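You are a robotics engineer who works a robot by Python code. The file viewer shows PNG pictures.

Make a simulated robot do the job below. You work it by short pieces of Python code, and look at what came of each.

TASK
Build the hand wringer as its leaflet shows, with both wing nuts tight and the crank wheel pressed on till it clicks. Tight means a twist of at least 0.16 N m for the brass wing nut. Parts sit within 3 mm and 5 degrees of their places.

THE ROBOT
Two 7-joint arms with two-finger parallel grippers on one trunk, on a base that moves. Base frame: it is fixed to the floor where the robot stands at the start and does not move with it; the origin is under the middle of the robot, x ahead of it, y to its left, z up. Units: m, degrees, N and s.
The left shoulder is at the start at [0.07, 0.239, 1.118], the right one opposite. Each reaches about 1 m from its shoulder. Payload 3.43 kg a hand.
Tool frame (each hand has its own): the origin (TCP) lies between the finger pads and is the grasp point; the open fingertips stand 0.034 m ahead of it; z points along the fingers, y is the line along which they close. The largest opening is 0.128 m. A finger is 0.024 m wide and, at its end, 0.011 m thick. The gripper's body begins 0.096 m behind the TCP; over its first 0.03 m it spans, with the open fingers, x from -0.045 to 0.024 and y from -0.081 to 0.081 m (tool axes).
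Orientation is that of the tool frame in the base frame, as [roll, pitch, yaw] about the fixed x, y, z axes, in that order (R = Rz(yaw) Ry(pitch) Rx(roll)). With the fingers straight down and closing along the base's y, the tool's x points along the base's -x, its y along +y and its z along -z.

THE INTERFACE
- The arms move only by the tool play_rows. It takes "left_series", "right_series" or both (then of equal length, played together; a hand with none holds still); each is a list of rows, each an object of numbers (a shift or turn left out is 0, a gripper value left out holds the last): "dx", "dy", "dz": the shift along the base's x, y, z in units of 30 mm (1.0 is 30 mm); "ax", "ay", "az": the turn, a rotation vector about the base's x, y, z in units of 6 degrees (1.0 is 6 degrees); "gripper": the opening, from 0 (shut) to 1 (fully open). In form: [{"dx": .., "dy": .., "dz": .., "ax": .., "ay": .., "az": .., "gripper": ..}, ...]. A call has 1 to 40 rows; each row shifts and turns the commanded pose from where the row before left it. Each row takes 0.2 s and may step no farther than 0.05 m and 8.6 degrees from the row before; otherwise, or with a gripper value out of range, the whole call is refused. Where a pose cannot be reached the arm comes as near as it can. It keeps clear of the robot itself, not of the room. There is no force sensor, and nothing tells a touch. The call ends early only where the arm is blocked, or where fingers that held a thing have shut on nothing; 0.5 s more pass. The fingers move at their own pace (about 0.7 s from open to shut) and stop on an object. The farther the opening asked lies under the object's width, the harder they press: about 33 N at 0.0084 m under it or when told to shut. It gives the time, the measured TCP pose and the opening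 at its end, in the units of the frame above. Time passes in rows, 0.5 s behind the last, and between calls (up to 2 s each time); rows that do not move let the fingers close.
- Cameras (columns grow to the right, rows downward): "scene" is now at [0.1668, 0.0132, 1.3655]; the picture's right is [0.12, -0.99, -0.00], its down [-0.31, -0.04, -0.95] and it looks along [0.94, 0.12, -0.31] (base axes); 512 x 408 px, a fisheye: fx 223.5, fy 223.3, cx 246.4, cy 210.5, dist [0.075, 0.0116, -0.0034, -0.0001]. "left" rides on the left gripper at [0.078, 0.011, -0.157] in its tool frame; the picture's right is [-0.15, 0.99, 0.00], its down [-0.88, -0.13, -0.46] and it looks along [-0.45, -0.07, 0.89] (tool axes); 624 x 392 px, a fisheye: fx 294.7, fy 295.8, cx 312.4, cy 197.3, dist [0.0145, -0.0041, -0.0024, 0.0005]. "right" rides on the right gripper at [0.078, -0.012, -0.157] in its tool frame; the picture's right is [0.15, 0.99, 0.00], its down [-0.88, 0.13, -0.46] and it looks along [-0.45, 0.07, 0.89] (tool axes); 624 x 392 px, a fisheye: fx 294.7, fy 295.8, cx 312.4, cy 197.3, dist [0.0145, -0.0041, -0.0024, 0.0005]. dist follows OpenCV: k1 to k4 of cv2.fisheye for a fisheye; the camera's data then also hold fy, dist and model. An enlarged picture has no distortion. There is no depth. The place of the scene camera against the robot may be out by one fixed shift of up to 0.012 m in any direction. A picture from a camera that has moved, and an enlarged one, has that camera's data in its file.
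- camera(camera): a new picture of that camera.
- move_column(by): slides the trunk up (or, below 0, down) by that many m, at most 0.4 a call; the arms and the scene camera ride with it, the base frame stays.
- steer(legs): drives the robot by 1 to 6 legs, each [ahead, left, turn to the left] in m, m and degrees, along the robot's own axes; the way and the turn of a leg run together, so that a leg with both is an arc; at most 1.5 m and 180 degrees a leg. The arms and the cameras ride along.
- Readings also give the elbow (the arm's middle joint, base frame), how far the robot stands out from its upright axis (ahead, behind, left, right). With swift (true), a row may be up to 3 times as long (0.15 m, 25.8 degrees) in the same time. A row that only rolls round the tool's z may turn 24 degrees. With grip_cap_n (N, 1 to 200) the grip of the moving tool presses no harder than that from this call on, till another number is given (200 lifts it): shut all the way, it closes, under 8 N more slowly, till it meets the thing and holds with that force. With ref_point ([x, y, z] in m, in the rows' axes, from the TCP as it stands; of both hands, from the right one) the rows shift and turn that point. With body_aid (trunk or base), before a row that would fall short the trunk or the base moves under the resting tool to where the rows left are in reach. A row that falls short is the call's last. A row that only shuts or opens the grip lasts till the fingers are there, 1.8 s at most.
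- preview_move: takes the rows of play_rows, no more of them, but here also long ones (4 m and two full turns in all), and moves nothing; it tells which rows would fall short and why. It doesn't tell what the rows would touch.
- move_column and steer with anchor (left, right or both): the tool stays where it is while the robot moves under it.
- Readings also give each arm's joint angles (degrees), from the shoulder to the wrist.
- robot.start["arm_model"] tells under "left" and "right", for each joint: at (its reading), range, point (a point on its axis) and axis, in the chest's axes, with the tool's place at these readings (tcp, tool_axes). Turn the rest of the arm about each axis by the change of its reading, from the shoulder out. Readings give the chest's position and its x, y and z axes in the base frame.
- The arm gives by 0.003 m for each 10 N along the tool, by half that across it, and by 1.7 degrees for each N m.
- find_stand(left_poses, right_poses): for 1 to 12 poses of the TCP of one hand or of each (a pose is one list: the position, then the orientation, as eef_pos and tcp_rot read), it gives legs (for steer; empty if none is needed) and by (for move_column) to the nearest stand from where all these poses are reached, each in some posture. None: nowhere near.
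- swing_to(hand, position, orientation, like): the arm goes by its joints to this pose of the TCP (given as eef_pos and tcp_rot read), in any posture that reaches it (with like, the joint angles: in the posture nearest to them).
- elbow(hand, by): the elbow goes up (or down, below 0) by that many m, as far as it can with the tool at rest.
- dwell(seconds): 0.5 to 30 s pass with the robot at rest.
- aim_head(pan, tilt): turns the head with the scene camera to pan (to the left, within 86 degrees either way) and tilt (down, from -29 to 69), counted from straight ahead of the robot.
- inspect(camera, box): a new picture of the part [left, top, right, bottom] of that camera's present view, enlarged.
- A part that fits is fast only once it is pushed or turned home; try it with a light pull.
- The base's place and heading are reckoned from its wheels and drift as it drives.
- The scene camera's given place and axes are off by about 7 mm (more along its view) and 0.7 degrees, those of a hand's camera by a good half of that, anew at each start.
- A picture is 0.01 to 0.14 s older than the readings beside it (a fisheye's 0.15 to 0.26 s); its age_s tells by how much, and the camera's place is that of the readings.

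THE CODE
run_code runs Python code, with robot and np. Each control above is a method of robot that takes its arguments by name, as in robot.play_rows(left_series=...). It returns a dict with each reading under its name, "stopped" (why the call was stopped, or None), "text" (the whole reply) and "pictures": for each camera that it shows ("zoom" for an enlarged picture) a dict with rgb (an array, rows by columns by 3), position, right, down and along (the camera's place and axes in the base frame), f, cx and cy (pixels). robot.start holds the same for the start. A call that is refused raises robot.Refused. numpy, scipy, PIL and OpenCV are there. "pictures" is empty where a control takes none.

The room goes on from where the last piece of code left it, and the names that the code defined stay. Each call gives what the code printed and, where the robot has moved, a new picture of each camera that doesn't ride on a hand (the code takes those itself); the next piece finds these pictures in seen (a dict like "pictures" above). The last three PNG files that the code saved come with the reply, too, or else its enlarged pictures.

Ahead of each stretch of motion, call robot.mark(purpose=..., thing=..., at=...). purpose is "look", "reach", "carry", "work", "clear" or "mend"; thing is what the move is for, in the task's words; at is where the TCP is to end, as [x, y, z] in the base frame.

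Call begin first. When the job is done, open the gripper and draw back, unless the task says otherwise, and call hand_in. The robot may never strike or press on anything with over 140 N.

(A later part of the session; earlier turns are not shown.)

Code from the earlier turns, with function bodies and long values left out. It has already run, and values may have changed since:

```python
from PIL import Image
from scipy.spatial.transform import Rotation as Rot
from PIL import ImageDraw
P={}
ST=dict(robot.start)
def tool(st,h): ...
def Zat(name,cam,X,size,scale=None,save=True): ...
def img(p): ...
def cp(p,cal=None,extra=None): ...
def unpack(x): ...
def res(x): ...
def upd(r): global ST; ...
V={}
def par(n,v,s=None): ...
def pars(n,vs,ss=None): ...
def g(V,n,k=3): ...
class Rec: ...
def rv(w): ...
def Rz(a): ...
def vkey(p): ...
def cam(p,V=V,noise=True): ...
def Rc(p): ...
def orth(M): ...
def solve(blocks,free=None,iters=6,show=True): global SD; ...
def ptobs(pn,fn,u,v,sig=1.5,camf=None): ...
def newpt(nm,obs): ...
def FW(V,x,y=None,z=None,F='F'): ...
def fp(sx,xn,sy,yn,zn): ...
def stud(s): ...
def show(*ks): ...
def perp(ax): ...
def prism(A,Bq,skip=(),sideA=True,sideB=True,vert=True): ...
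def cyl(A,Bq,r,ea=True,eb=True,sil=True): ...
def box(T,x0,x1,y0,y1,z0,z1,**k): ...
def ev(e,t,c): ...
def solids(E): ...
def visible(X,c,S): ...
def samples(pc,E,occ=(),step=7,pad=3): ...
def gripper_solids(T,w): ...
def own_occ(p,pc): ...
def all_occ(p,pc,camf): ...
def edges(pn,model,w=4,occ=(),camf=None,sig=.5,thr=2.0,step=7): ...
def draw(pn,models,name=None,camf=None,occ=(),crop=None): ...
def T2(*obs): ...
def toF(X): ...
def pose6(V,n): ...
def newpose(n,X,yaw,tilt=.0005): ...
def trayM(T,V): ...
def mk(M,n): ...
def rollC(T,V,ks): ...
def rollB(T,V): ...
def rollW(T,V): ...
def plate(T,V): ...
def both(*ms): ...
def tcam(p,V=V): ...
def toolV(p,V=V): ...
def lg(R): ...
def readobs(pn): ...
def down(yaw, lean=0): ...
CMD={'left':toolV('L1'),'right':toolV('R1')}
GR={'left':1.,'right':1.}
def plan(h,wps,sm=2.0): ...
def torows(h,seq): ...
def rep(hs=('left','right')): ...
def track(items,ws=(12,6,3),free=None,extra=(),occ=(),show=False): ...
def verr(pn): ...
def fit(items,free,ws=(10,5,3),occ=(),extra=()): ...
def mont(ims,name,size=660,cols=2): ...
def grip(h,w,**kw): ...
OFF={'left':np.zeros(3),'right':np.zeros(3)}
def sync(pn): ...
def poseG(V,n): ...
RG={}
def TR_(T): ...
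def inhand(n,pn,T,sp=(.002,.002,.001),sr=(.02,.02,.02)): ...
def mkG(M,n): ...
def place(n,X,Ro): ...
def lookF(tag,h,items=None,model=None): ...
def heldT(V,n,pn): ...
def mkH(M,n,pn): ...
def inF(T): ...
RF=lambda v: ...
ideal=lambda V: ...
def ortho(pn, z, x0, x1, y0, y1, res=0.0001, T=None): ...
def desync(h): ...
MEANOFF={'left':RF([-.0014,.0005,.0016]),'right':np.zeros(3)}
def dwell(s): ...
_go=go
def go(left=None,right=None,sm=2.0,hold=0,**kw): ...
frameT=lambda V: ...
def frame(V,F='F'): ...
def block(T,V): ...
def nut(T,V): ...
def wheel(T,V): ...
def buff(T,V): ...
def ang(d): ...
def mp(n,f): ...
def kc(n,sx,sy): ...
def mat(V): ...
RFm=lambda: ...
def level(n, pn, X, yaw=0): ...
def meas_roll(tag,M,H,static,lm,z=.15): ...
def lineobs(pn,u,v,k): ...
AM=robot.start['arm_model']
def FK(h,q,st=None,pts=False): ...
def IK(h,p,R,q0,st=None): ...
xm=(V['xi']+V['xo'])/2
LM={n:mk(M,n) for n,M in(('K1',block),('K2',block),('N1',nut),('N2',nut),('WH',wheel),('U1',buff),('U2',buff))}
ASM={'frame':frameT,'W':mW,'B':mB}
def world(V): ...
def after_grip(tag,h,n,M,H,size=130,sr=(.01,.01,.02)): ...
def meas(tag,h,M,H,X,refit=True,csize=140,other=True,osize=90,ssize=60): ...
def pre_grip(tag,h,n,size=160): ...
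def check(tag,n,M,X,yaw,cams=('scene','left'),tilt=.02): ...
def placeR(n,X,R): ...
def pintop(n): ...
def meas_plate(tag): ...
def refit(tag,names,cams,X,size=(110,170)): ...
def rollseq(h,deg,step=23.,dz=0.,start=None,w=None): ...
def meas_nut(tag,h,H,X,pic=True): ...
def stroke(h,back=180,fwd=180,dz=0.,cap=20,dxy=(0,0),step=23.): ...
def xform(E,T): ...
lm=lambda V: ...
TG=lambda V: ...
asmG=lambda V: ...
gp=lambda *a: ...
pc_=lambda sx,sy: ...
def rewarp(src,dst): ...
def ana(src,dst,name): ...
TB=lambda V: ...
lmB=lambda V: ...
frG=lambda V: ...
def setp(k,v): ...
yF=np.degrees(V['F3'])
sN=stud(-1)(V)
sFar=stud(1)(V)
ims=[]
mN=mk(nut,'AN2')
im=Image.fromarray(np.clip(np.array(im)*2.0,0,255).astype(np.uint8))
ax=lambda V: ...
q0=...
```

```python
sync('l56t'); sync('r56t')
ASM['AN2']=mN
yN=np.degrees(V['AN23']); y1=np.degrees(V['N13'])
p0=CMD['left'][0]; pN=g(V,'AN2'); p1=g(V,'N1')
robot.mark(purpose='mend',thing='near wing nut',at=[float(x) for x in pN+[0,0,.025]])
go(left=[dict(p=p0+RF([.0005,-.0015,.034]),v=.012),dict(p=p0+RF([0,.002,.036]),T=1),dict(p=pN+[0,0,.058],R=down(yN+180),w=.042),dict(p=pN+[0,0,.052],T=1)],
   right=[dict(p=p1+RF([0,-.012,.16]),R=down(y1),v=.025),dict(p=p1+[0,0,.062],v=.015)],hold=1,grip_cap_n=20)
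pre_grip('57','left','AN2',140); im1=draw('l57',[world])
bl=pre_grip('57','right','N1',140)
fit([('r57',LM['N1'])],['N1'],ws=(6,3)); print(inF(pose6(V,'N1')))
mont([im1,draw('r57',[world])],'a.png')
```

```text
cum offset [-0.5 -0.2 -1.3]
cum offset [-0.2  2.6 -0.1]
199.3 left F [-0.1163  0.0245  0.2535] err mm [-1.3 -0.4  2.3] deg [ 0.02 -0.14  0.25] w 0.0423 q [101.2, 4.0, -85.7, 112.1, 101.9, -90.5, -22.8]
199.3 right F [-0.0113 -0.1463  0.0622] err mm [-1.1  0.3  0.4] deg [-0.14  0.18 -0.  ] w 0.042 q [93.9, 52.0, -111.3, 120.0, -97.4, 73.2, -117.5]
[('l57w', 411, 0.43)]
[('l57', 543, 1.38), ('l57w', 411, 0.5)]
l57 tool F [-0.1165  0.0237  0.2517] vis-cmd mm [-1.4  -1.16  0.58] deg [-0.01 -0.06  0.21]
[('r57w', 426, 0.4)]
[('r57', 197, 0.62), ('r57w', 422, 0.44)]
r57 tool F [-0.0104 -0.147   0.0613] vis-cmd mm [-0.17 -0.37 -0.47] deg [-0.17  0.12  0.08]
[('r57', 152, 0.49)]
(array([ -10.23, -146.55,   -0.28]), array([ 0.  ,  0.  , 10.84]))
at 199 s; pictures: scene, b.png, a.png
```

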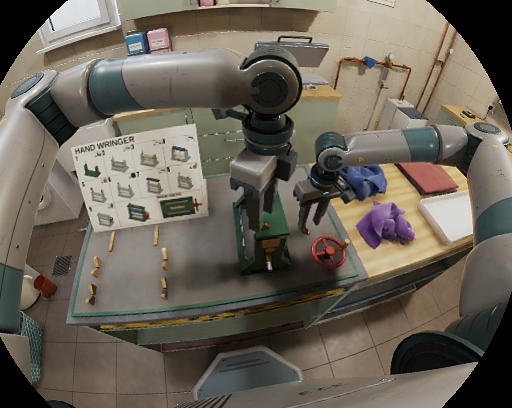

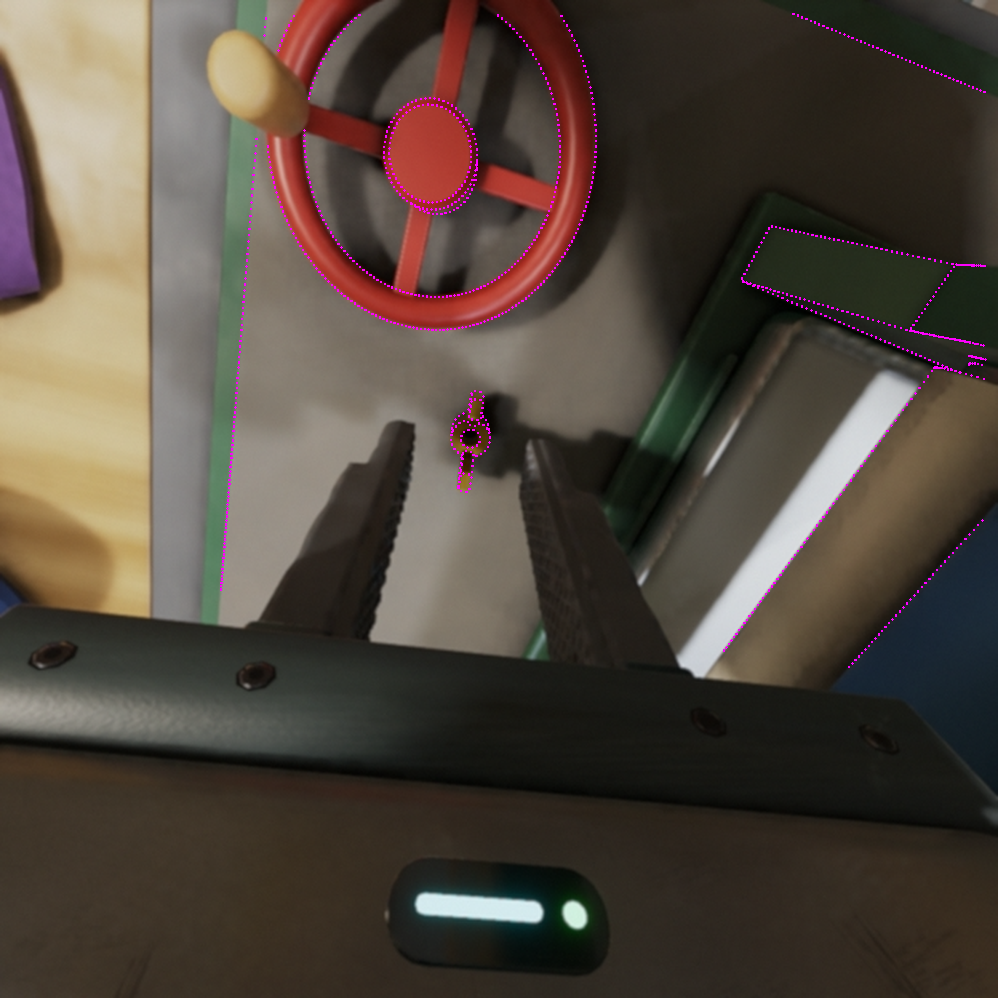

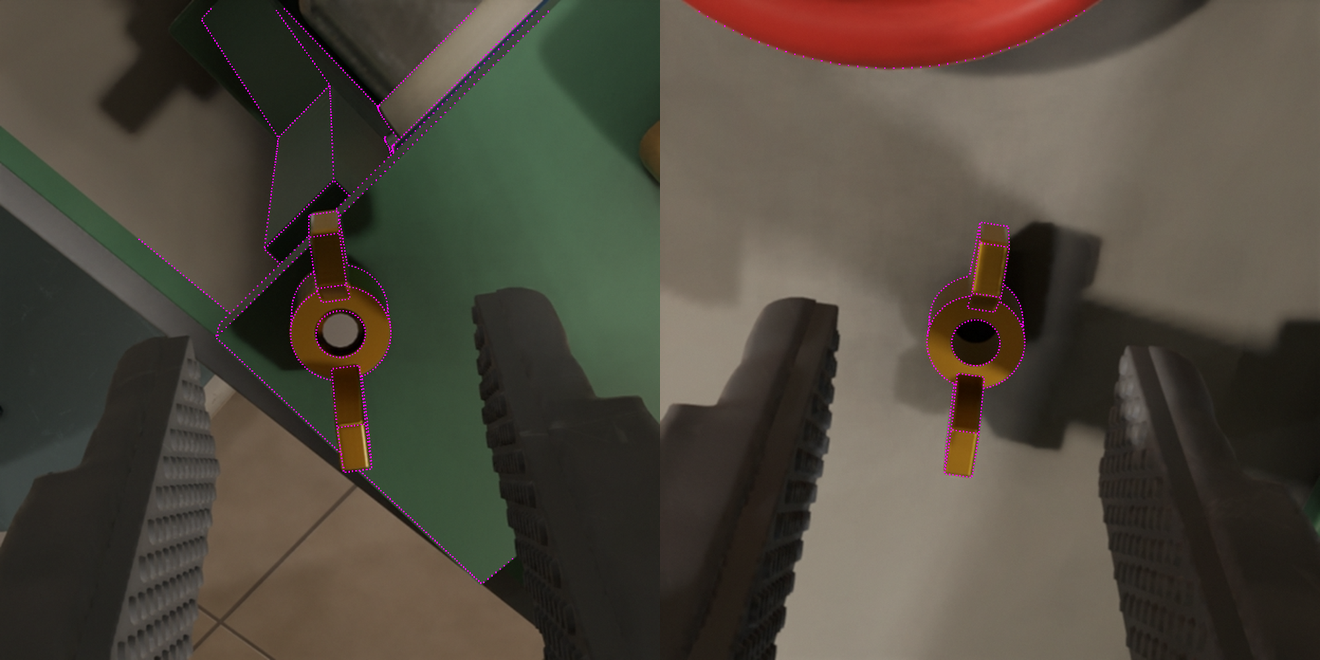

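```python
sync('l57'); sync('r57'); p1=g(V,'N1'); y1=np.degrees(V['N13'])
robot.mark(purpose='reach',thing='wing nuts',at=[float(x) for x in p1+[0,0,.025]])
go(left=[dict(p=pN+RF([-.0003,-.0003,.0235]),R=down(yN+180),w=.028,v=.012)],right=[dict(p=p1+[0,0,.024],R=down(y1),w=.028,v=.012)],hold=0,grip_cap_n=20)
r=upd(robot.play_rows(left_series=[{'gripper':0.}],right_series=[{'gripper':0.}],grip_cap_n=20)); GR['left']=GR['right']=0; ST['cmd']=dict(CMD); rep()
after_grip('58','right','N1',nut,'HN1')
ASM.pop('AN2')
pars('HN2',[0,0,.024,0,0,0],[.002,.0005,.001,.001,.005,.3])
meas_nut('58','left','HN2',sN)
```

```text
cum offset [-1.9 -1.3 -0.7]
cum offset [-0.3  2.2 -0.6]
200.9 left F [-0.114   0.0251  0.2223] err mm [ 1.3  0.5 -0.4] deg [ 0.08 -0.06  0.25] w 0.0282 q [98.6, 3.9, -87.9, 112.7, 98.8, -89.2, -22.5]
200.9 right F [-0.0112 -0.1462  0.0246] err mm [-1.   0.3  0.9] deg [-0.28 -0.15  0.15] w 0.0279 q [89.9, 51.1, -112.3, 118.3, -101.6, 70.6, -116.9]
201.7 left F [-0.1142  0.0256  0.2224] err mm [ 1.2  1.1 -0.3] deg [ 0.32  0.26 -0.15] w 0.016 q [98.6, 3.9, -87.9, 112.5, 99.0, -89.4, -22.9]
201.7 right F [-0.011  -0.1454  0.024 ] err mm [-0.8  1.1  0.3] deg [ 0.02 -0.1   0.35] w 0.0162 q [89.8, 51.1, -112.2, 118.1, -101.5, 70.4, -117.2]
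[('r58w', 340, 0.46)]
r58 tool F [-0.01   -0.1456  0.0235] vis-cmd mm [ 0.26  0.97 -0.18] deg [-0.11 -0.07  0.25]
[('r58', 183, 0.66)]
[ 0.0004 -0.0001  0.0235] [[-1.     -0.005  -0.0085]
 [-0.005   1.      0.0016]
 [ 0.0085  0.0017 -1.    ]]
cum offset [-0.1  3.2 -0.7]
l58 tool F [-0.1148  0.0248  0.2223] vis-cmd mm [ 0.58  0.21 -0.39] deg [ 0.15  0.31 -0.03]
nut [-114.72   25.02  198.41] [  -0.3    -0.27 -128.1 ] in hand [ 0.26  0.03 23.85] slip deg -1.2 res [0.5, 0.57, 1.11, 0.91, 0.91, 1.28]
at 202 s; pictures: scene, g.png, a.png
```

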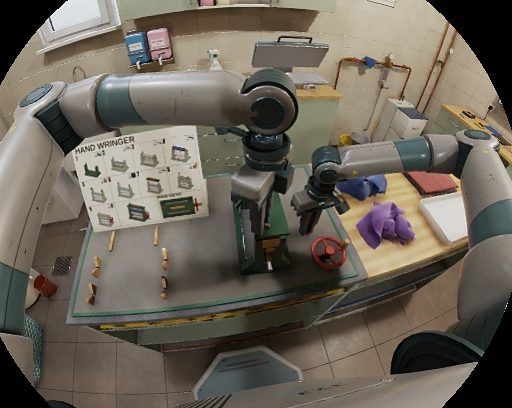

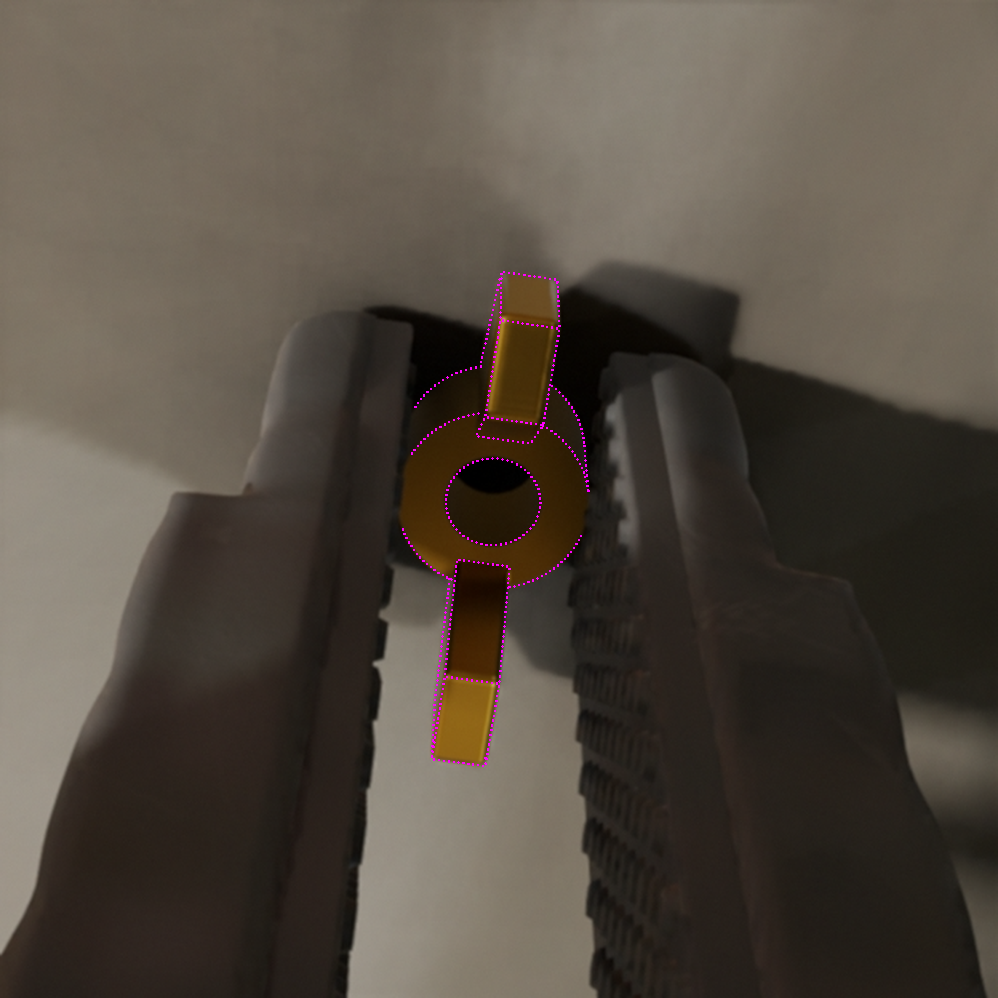

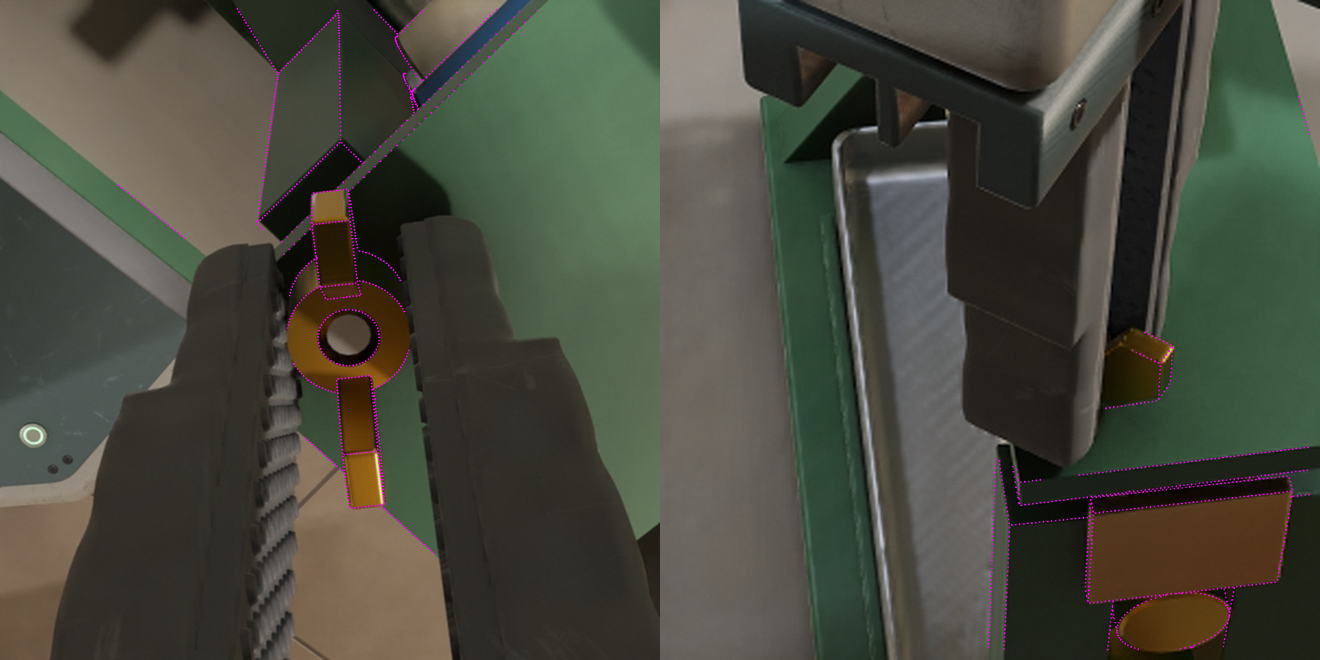

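```python
robot.mark(purpose='work',thing='near wing nut',at=[float(x) for x in CMD['left'][0]])
S=rollseq('left',-8,step=3); S+=[S[-1]]
_go(seqs={'left':S},grip_cap_n=20)
meas_nut('59','left','HN2',sN)
```

```text
202.7 left F [-0.1141  0.0254  0.2227] err mm [1.2 0.8 0. ] deg [ 0.21  0.35 -0.05] w 0.0159 q [98.1, 4.1, -87.4, 112.6, 98.7, -89.8, -30.9]
l59 tool F [-0.1147  0.025   0.2223] vis-cmd mm [ 0.65  0.42 -0.35] deg [-0.01  0.51  0.61]
nut [-114.7    24.99  198.55] [  -0.35   -0.34 -127.98] in hand [ 0.18  0.15 23.75] slip deg 6.27 res [0.48, 0.59, 1.21, 0.91, 0.91, 0.97]
at 203 s; pictures: scene, a.png
```

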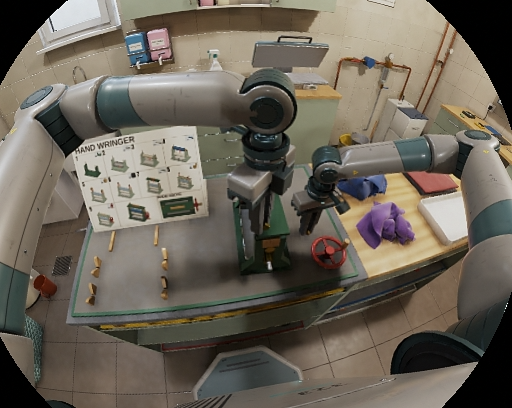

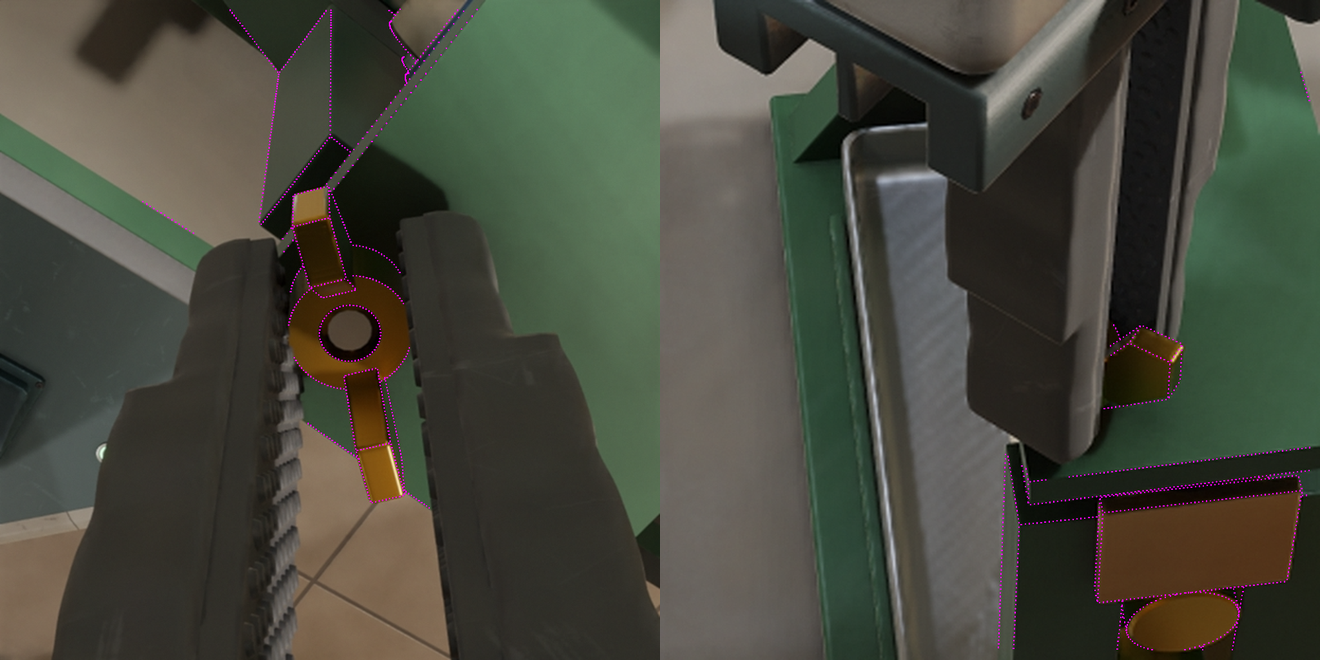

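```python
def eul(R): return [float(x) for x in Rot.from_matrix(R).as_euler('xyz',degrees=True)]
def pl(p,R): return [float(x) for x in p]+eul(R)
def stand(ahead,left,turn=0,dz=0):
    st=dict(ST); hd=np.radians(ST['robot x, y, heading'][2]); st['chest position']=np.array(ST['chest position'])+Rz(hd)@[ahead,left,dz]; st['chest axes']=(Rz(np.radians(turn))@np.array(ST['chest axes']).T).T; return st
RY=RFm()@rv([0,-np.pi/2,0])@RFm().T
pW=g(V,'WH'); pP=FW(V,-.195,0,.062)
print(toF(FK('right',ST['right_joint angles'],pts=True)))
for sd in[(0,0),(-.1,.1),(-.16,.12),(-.2,.05)]:
    st=stand(*sd); print('stand',sd)
    for yy in(3.6,-86.4,-176.4):
        q=np.array(ST['right_joint angles']); R0=down(yF+yy); q[6]+=11-yy; q,e=IK('right',pW+[0,0,.027],R0,q,st); q1=q
        for t in np.linspace(0,1,6):
            q,e2=IK('right',(1-t)*(pW+[0,0,.1])+t*(pP+RF([-.03,0,0])),RFm()@rv([0,-t*np.pi/2,0])@RFm().T@R0,q,st)
        print('  R',yy,q1.round(0),round(e,1),q.round(0),round(e2,1))
    for yy,ln in((-90,70),(-270,-70)):
        q=np.array(ST['left_joint angles'])
        for t in np.linspace(0,1,8): q,e=IK('left',FW(V,-.115,.058,.25-.162*t),down(yF-135+t*(yy+135),ln*t),q,st)
        print('  L',yy,q.round(0),round(e,1))
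for yy in(3.6,-86.4,-176.4):
    print(robot.find_stand(right_poses=[pl(pP+RF([-.04,0,0]),RY@down(yF+yy)),pl(pP,RY@down(yF+yy)),pl(pW+[0,0,.027],down(yF+yy))],left_poses=[pl(FW(V,-.115,.058,.09),down(yF-90,70))])['text'])
```

```text
[[-0.4571 -0.0742  0.3953]
 [-0.4508 -0.1502  0.3952]
 [-0.362  -0.243   0.3948]
 [-0.1331 -0.4391  0.3815]
 [-0.0744 -0.3526  0.3397]
 [-0.0139 -0.1455  0.2634]
 [-0.0136 -0.1455  0.2084]]
stand (0, 0)
  R 3.6 [  91.   63. -114.  134. -107.   73. -105.] 0.0 [  90.  -23. -147.  144. -121.  115.   13.] 122.2
  R -86.4 [  91.   62. -114.  134. -106.   74.  -15.] 0.0 [  90.  -23. -146.  144. -120.  115.  103.] 119.7
  R -176.4 [  91.   63. -114.  133. -105.   74.   74.] 0.0 [  91.  -23. -145.  144. -126.  115.  172.] 129.9
  L -90 [ 47.  39. -75. 121.  92. -30. -40.] 0.0
  L -270 [  78.   36. -115.  121.   -8.    3. -109.] 0.0
stand (-0.1, 0.1)
  R 3.6 [  93.   66. -112.  112.  -97.   71. -132.] 0.0 [ -36.   14.   -0.  139. -164.   15. -172.] 75.4
  R -86.4 [  93.   66. -113.  112.  -97.   72.  -42.] 0.0 [ -38.  -15.   -0.  137. -157.    9. -128.] 0.0
  R -176.4 [  93.   66. -112.  111.  -96.   72.   47.] 0.0 [ -38.  -15.    0.  137. -155.   11.  -40.] 0.0
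  L -90 [ 50.  21. -71.  99.  98. -37. -47.] 0.0
  L -270 [  82.   20. -115.   99.   11.   11. -118.] 0.0
stand (-0.16, 0.12)
  R 3.6 [  92.   62. -111.  100.  -93.   71. -140.] 0.0 [ -27.   15.    0.  135. -164.   19. -172.] 66.7
  R -86.4 [  92.   61. -111.   99.  -93.   72.  -50.] 0.0 [ -28.  -16.    5.  133. -156.   16. -128.] 0.0
  R -176.4 [  92.   61. -110.   98.  -92.   72.   39.] 0.0 [ -27.  -16.    6.  134. -155.   18.  -39.] 0.0
  L -90 [ 52.  15. -67.  85. 105. -42. -56.] 0.0
  L -270 [  85.   13. -120.   86.   22.   21. -124.] 0.0
stand (-0.2, 0.05)
  R 3.6 [  91.   52. -109.   96.  -92.   71. -135.] 0.0 [  92.    8. -147.  134. -164.  115.  -28.] 73.3
  R -86.4 [  91.   51. -109.   95.  -92.   72.  -45.] 0.0 [  92.    8. -147.  134. -164.  115.   62.] 70.9
  R -176.4 [  91.   51. -109.   94.  -91.   72.   44.] 0.0 [  92.    8. -147.  134. -164.  115.  152.] 69.2
  L -90 [ 53.  20. -64.  81. 114. -49. -66.] 0.0
  L -270 [  89.   16. -127.   81.   28.   32. -128.] 0.0
legs: []
by: 0.0
legs: []
by: 0.1
legs: []
by: 0.0
at 203 s; pictures: scene
```

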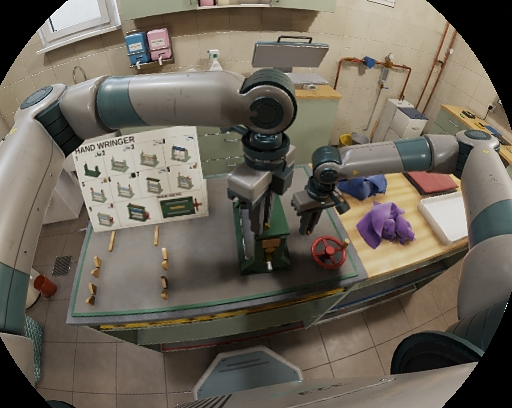

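```python
o,Rn=TR_(heldT(V,'HN2','l59')); setp('AN23',V['F3']+np.radians(52.0)); setp('AN22',V['F2']+.1989); ASM['AN2']=mN
RG['HN1']=np.diag([-1.,1,-1]); pars('HN1',list(g(V,'HN1'))+[0,0,0],[.002,.0005,.001,.001,.005,.3])
desync('right'); pr=CMD['right'][0]; pl0=CMD['left'][0]
YS=yF+35; tgt=placeR('HN1',FW(V,xm,-.025,.198+.012+.006),down(YS))
robot.mark(purpose='carry',thing='far wing nut',at=[float(x) for x in tgt['p']-[0,0,.012]])
go(left=[dict(w=.036,T=2),dict(p=pl0+[0,0,.04],w=.045,v=.02),dict(p=FW(V,-.125,.15,.27),R=down(yF-90,15),v=.025)],
   right=[dict(p=pr+[0,0,.05],v=.025),dict(p=FW(V,.03,-.135,.20),R=down(yF+24)),dict(p=FW(V,.085,-.075,.262),R=down(yF+32)),dict(p=tgt['p']+[0,0,.014],R=tgt['R'],v=.025),dict(**tgt,v=.008)],hold=2,grip_cap_n=20)
def meas_free(tag,h,H,X):
    a=h[0]+tag; s='s'+tag
    Zat(a,h,X,130,save=False); Zat(a+'w',h,CMD[h][0]+CMD[h][1]@[.03,0,.03],392,save=False); Zat(s,'scene',X,40,save=False); Zat(s+'w','scene',FW(V,0,-.02,.1),140,save=False)
    mh=mkH(nut,H,a); ex=[readobs(a)]; wide=[(a+'w',world),(s+'w',world)]
    fit([(a,mkG(nut,H),dict(camf=tcam))],lambda k:k in(H+'0',H+'1',H+'5'),ws=(8,4,3))
    track(wide,extra=ex,occ=mh(V),ws=(8,4)); track(wide+[(a,world),(s,world)],extra=ex,occ=mh(V),ws=(4,2.5))
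    verr(a); print(inF(heldT(V,H,a)),g(V,H,6)); mont([draw(n,[world,mh]) for n in(a,s,a+'w',s+'w')],'a.png')
meas_free('60','right','HN1',sFar+[0,0,.008])
```

```text
206.9 left F [-0.1244  0.1495  0.2701] err mm [ 0.6 -0.5  0.1] deg [ 0.1  -0.1   0.11] w 0.0451 q [98.7, 30.1, -81.1, 129.5, 102.5, -80.6, 5.9]
206.9 right F [ 0.1135 -0.0224  0.2394] err mm [-1.9  2.3 -0.1] deg [ 0.56 -0.1  -0.32] w 0.0162 q [105.3, 31.5, -101.0, 92.6, -77.2, 86.2, -150.3]
[('r60', 186, 0.69)]
[('r60w', 372, 0.35), ('s60w', 607, 0.23)]
[('r60w', 364, 0.48), ('s60w', 604, 0.35), ('r60', 234, 0.64), ('s60', 211, 0.63)]
r60 tool F [ 0.114  -0.0229  0.2389] vis-cmd mm [-1.31  1.77 -0.63] deg [ 0.48  0.01 -0.47]
(array([113.79, -23.06, 215.37]), array([ 0.4 , -0.27, 34.38])) [ 0.0004 -0.0001  0.0235  0.      0.     -0.0026]
at 207 s; pictures: scene, a.png
```

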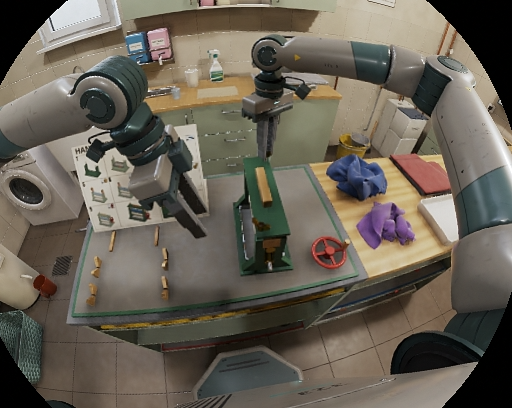

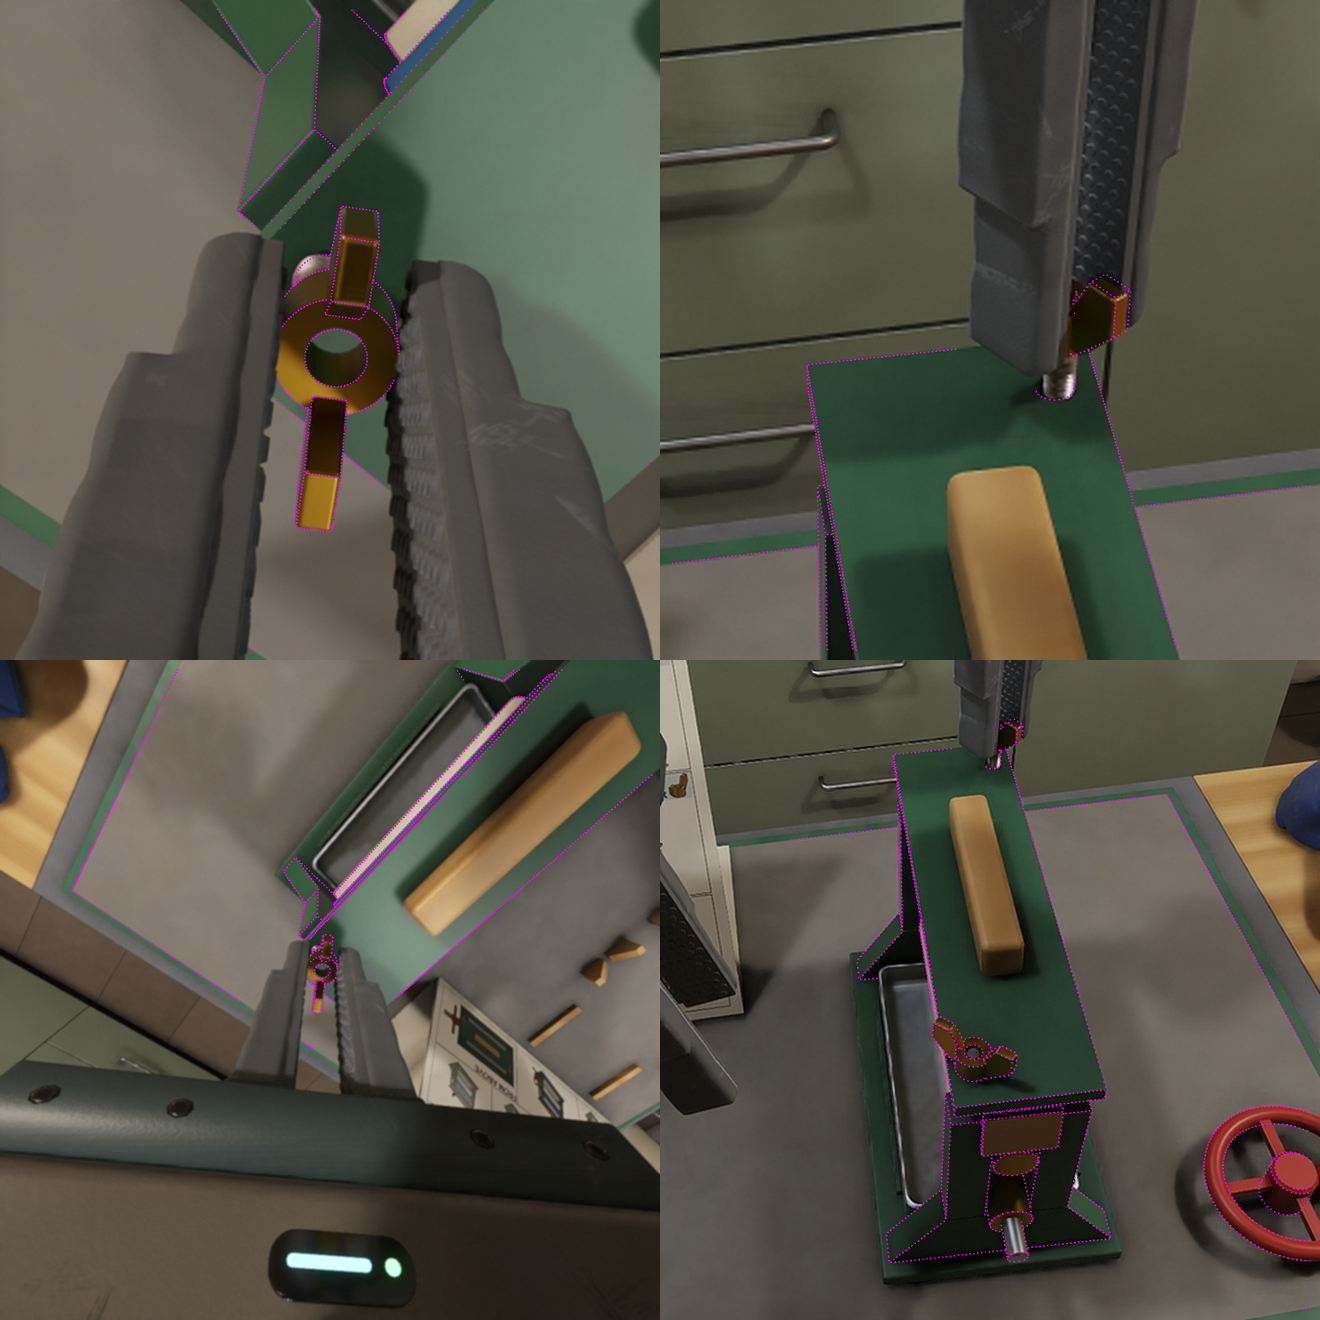

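```python
o,_=TR_(heldT(V,'HN1','r60')); d=FW(V,xm,-.025,.2118)-o; d[:2]*=.75
go(right=[dict(p=CMD['right'][0]+d,T=1)],sm=1,hold=2)
meas_free('61','right','HN1',sFar+[0,0,.008])
```

```text
207.9 right F [ 0.1148 -0.0254  0.2362] err mm [-1.5  0.7  0.2] deg [ 0.56 -0.1  -0.32] w 0.0162 q [105.0, 31.6, -101.1, 92.7, -77.5, 85.9, -150.3]
[('r61', 188, 0.68)]
[('r61w', 374, 0.33), ('s61w', 604, 0.21)]
[('r61w', 371, 0.39), ('s61w', 603, 0.33), ('r61', 224, 0.67), ('s61', 209, 0.63)]
r61 tool F [ 0.1149 -0.024   0.2355] vis-cmd mm [-1.39  2.19 -0.5 ] deg [ 0.47  0.05 -0.45]
(array([114.65, -24.16, 211.93]), array([ 0.41, -0.22, 34.41])) [ 0.0004 -0.0002  0.0235  0.      0.     -0.0025]
at 208 s; pictures: scene, a.png
```

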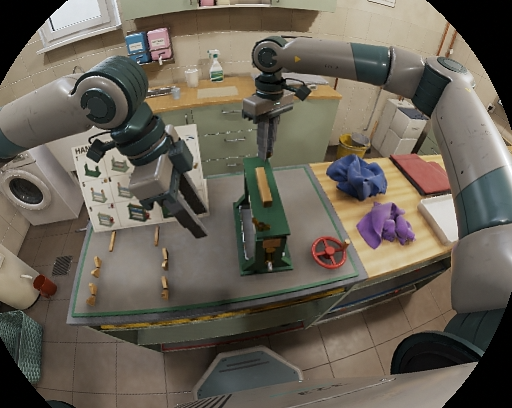

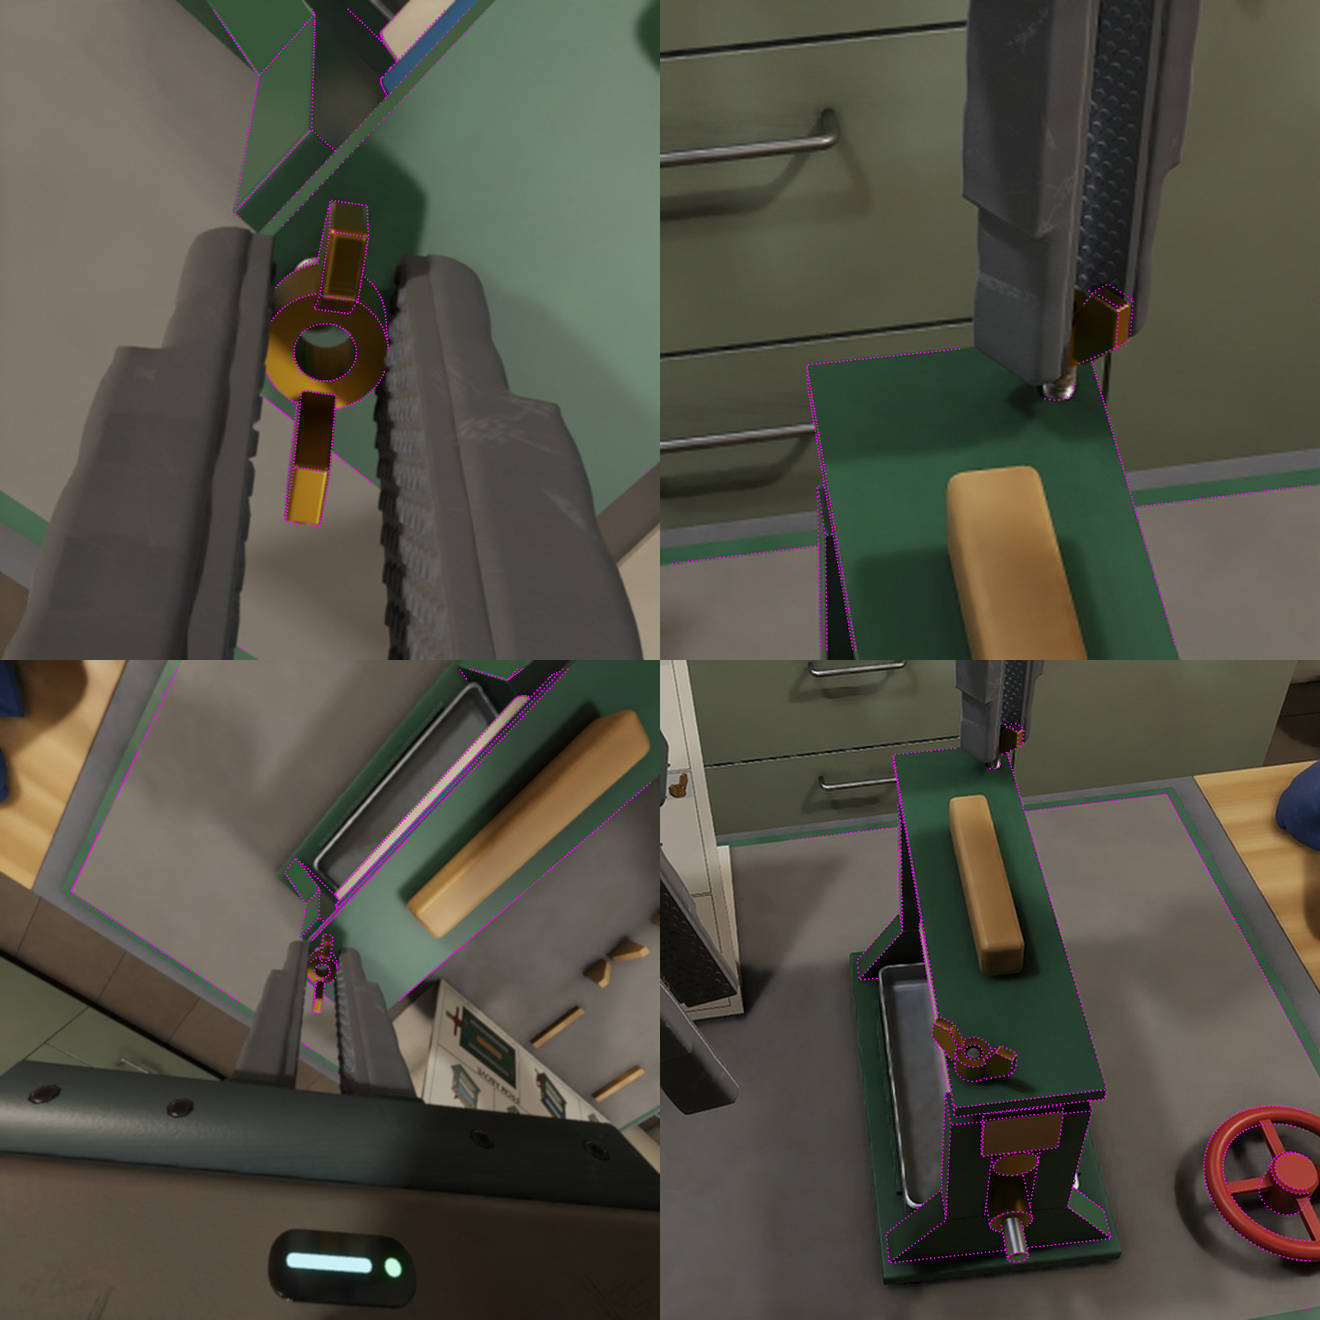

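```python
p,R=CMD['right']
S=[(p+RF([.0003,-.0007,z]),R,0.) for z in(-.001,-.0035,-.0065,-.009,-.009)]
_go(seqs={'right':S},grip_cap_n=20)
meas_nut('62','right','HN1',sFar)
```

```text
209.5 right F [ 0.1168 -0.0251  0.227 ] err mm [0.2 1.8 0. ] deg [ 0.47 -0.16 -0.32] w 0.0162 q [104.3, 31.7, -101.3, 92.7, -78.2, 85.4, -150.4]
r62 tool F [ 0.1159 -0.0252  0.2264] vis-cmd mm [-0.74  1.66 -0.6 ] deg [ 0.44  0.02 -0.45]
nut [115.57 -25.29 203.52] [ 0.38  0.19 37.93] in hand [ 0.36 -0.05 22.85] slip deg 3.37 res [0.39, 0.36, 0.71, 0.62, 1.05, 1.25]
at 210 s; pictures: scene, a.png
```

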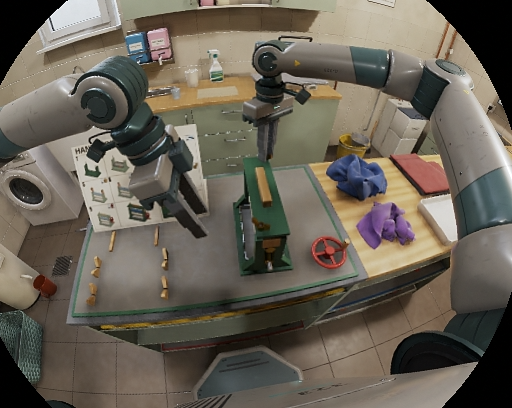

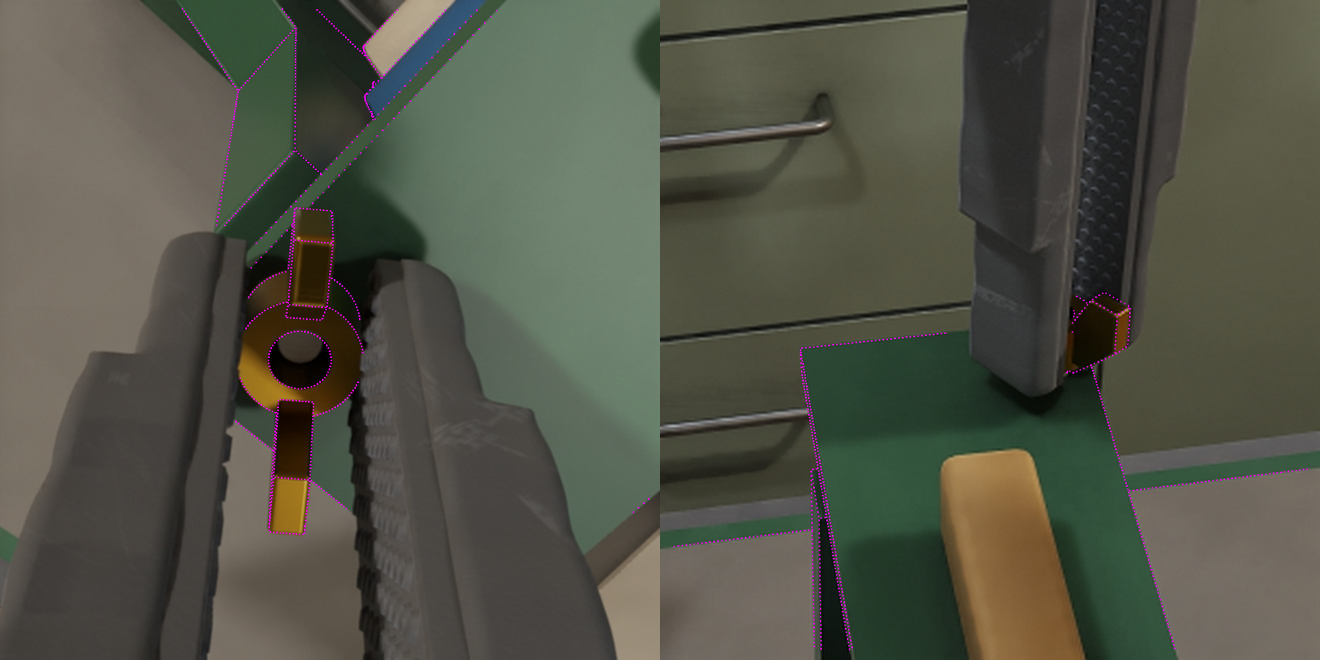

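```python
robot.mark(purpose='work',thing='far wing nut',at=[float(x) for x in CMD['right'][0]-[0,0,.004]])
S=rollseq('right',-300,step=22); S+=[S[-1]]
_go(seqs={'right':S},grip_cap_n=20); TURN=300
print(meas_nut('63','right','HN1',sFar))
```

```text
212.9 right F [ 0.117  -0.0249  0.2261] err mm [ 0.4  1.9 -0.9] deg [ 0.36  0.43 -0.32] w 0.0161 q [122.2, 23.5, -131.6, 92.1, -58.3, 65.0, 140.5]
r63 tool F [ 0.1153 -0.025   0.2252] vis-cmd mm [-1.26  1.86 -1.79] deg [0.29 0.36 0.36]
nut [115.21 -25.15 202.17] [ 0.31 -0.35 99.67] in hand [ 0.26  0.   23.01] slip deg 4.31 res [0.43, 0.35, 1.04, 0.71, 1.1, 1.18]
(np.float64(202.17), np.float64(4.313874651215241))
at 213 s; pictures: scene, a.png
```

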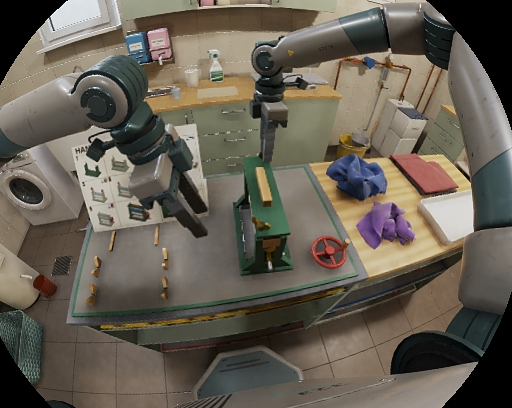

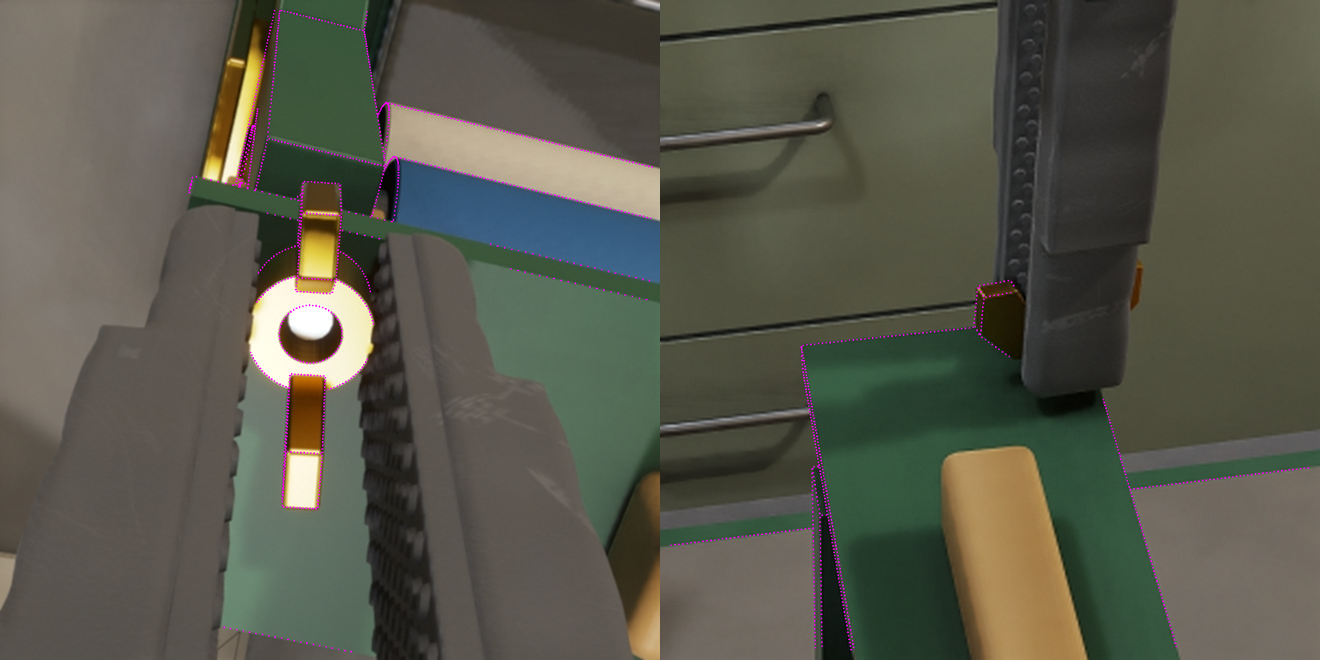

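```python
NL=[]
for k in range(4):
    stroke('right',back=180,fwd=180,dz=-.002 if k in(0,2) else 0.,cap=20); TURN+=180
    z,sl=meas_nut(f'64{k}','right','HN1',sFar); NL.append((TURN,z,sl)); print('TURN',TURN,z,sl,'expected',203.5-TURN/360*1.25)
    if abs(sl)>14 or abs(ST['right_gripper_width']-.0161)>.001 or abs(z-(203.4-TURN/360*1.25))>.9: break
```

```text
219.5 right F [ 0.1151 -0.0247  0.2222] err mm [-1.5  2.2 -2.8] deg [ 0.27  0.32 -0.42] w 0.0154 q [119.2, 25.6, -126.5, 92.3, -62.5, 68.2, 142.9]
r640 tool F [ 0.1152 -0.0254  0.2231] vis-cmd mm [-1.38  1.52 -1.85] deg [ 0.35  0.38 -0.39]
nut [115.04 -25.21 201.74] [  0.16  -0.67 115.6 ] in hand [-0.02  0.04 21.38] slip deg 20.99 res [0.43, 0.36, 0.99, 0.7, 1.05, 0.98]
TURN 480 201.74 20.990566374847138 expected 201.83333333333334
at 220 s; pictures: scene, a.png
```

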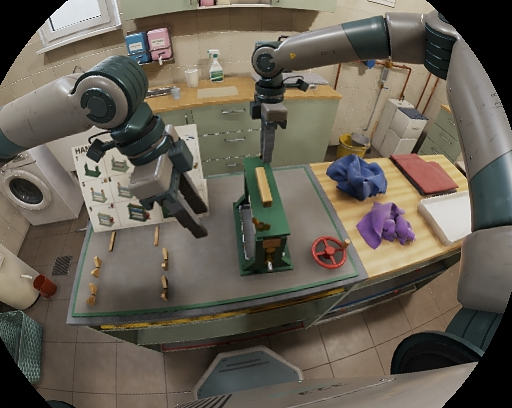

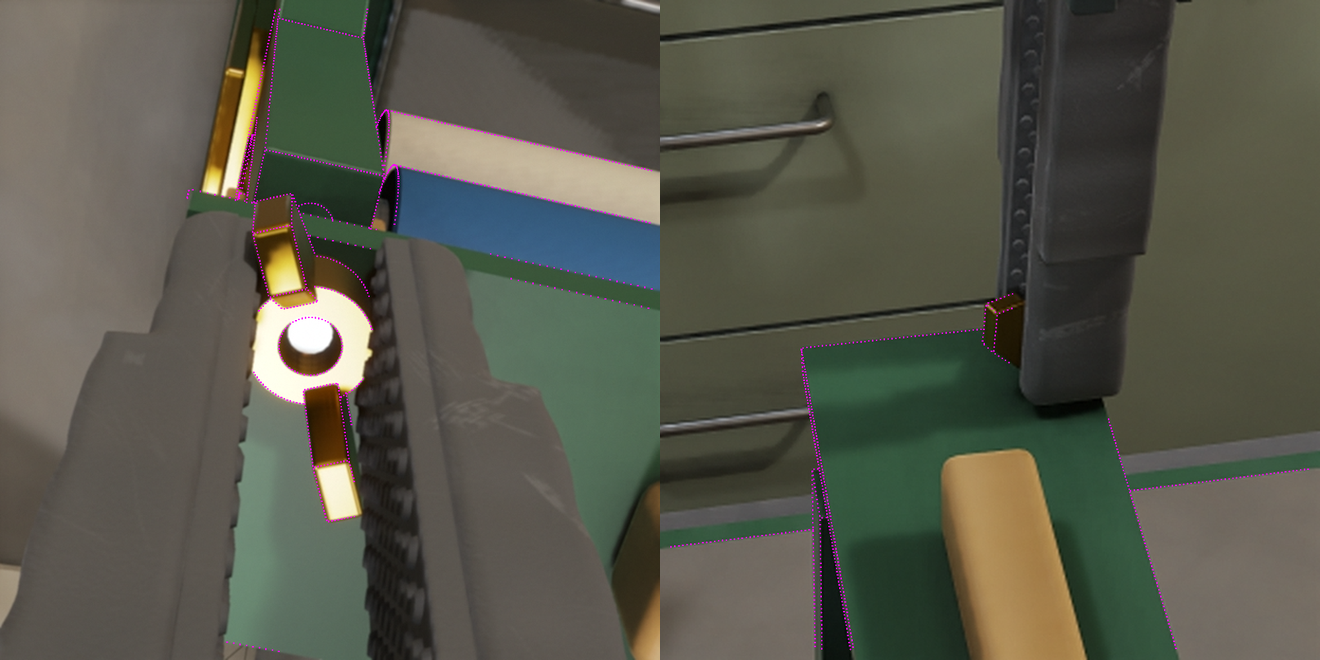

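```python
TURN=462.4; ANG=115.6
def regrip(h,back,dz=0.,cap=20,dxy=(0,0)):
    p,R=CMD[h]; wo=.054/.128; S=[(p,R,wo)]
    if dz or any(dxy): S.append((p+RF([*dxy,dz]),Rz(np.radians(8))@R,wo)); back-=8
    S+=rollseq(h,back,start=S[-1]); p,R,_=S[-1]; S+=[(p,R,0.)]
    return _go(seqs={h:S},grip_cap_n=cap)
def nutang(tag): return inF(heldT(V,'HN1','r'+tag))[1][2]
regrip('right',197); print(meas_nut('65','right','HN1',sFar),nutang('65')%180)
```

```text
223.9 right F [ 0.1152 -0.0241  0.2255] err mm [-1.3  2.8  0.5] deg [-0.07  0.19 -0.22] w 0.0158 q [106.5, 31.0, -105.1, 92.4, -76.2, 83.1, -48.3]
r65 tool F [ 0.116  -0.0261  0.224 ] vis-cmd mm [-0.54  0.78 -0.97] deg [ 0.06  0.09 -0.2 ]
nut [115.41 -25.06 202.43] [ -0.04   0.07 -63.64] in hand [ 1.16 -0.19 21.57] slip deg 4.56 res [0.39, 0.33, 0.18, 0.65, 0.97, 1.21]
(np.float64(202.43), np.float64(4.5595869656058055)) 116.36
at 224 s; pictures: scene, a.png
```

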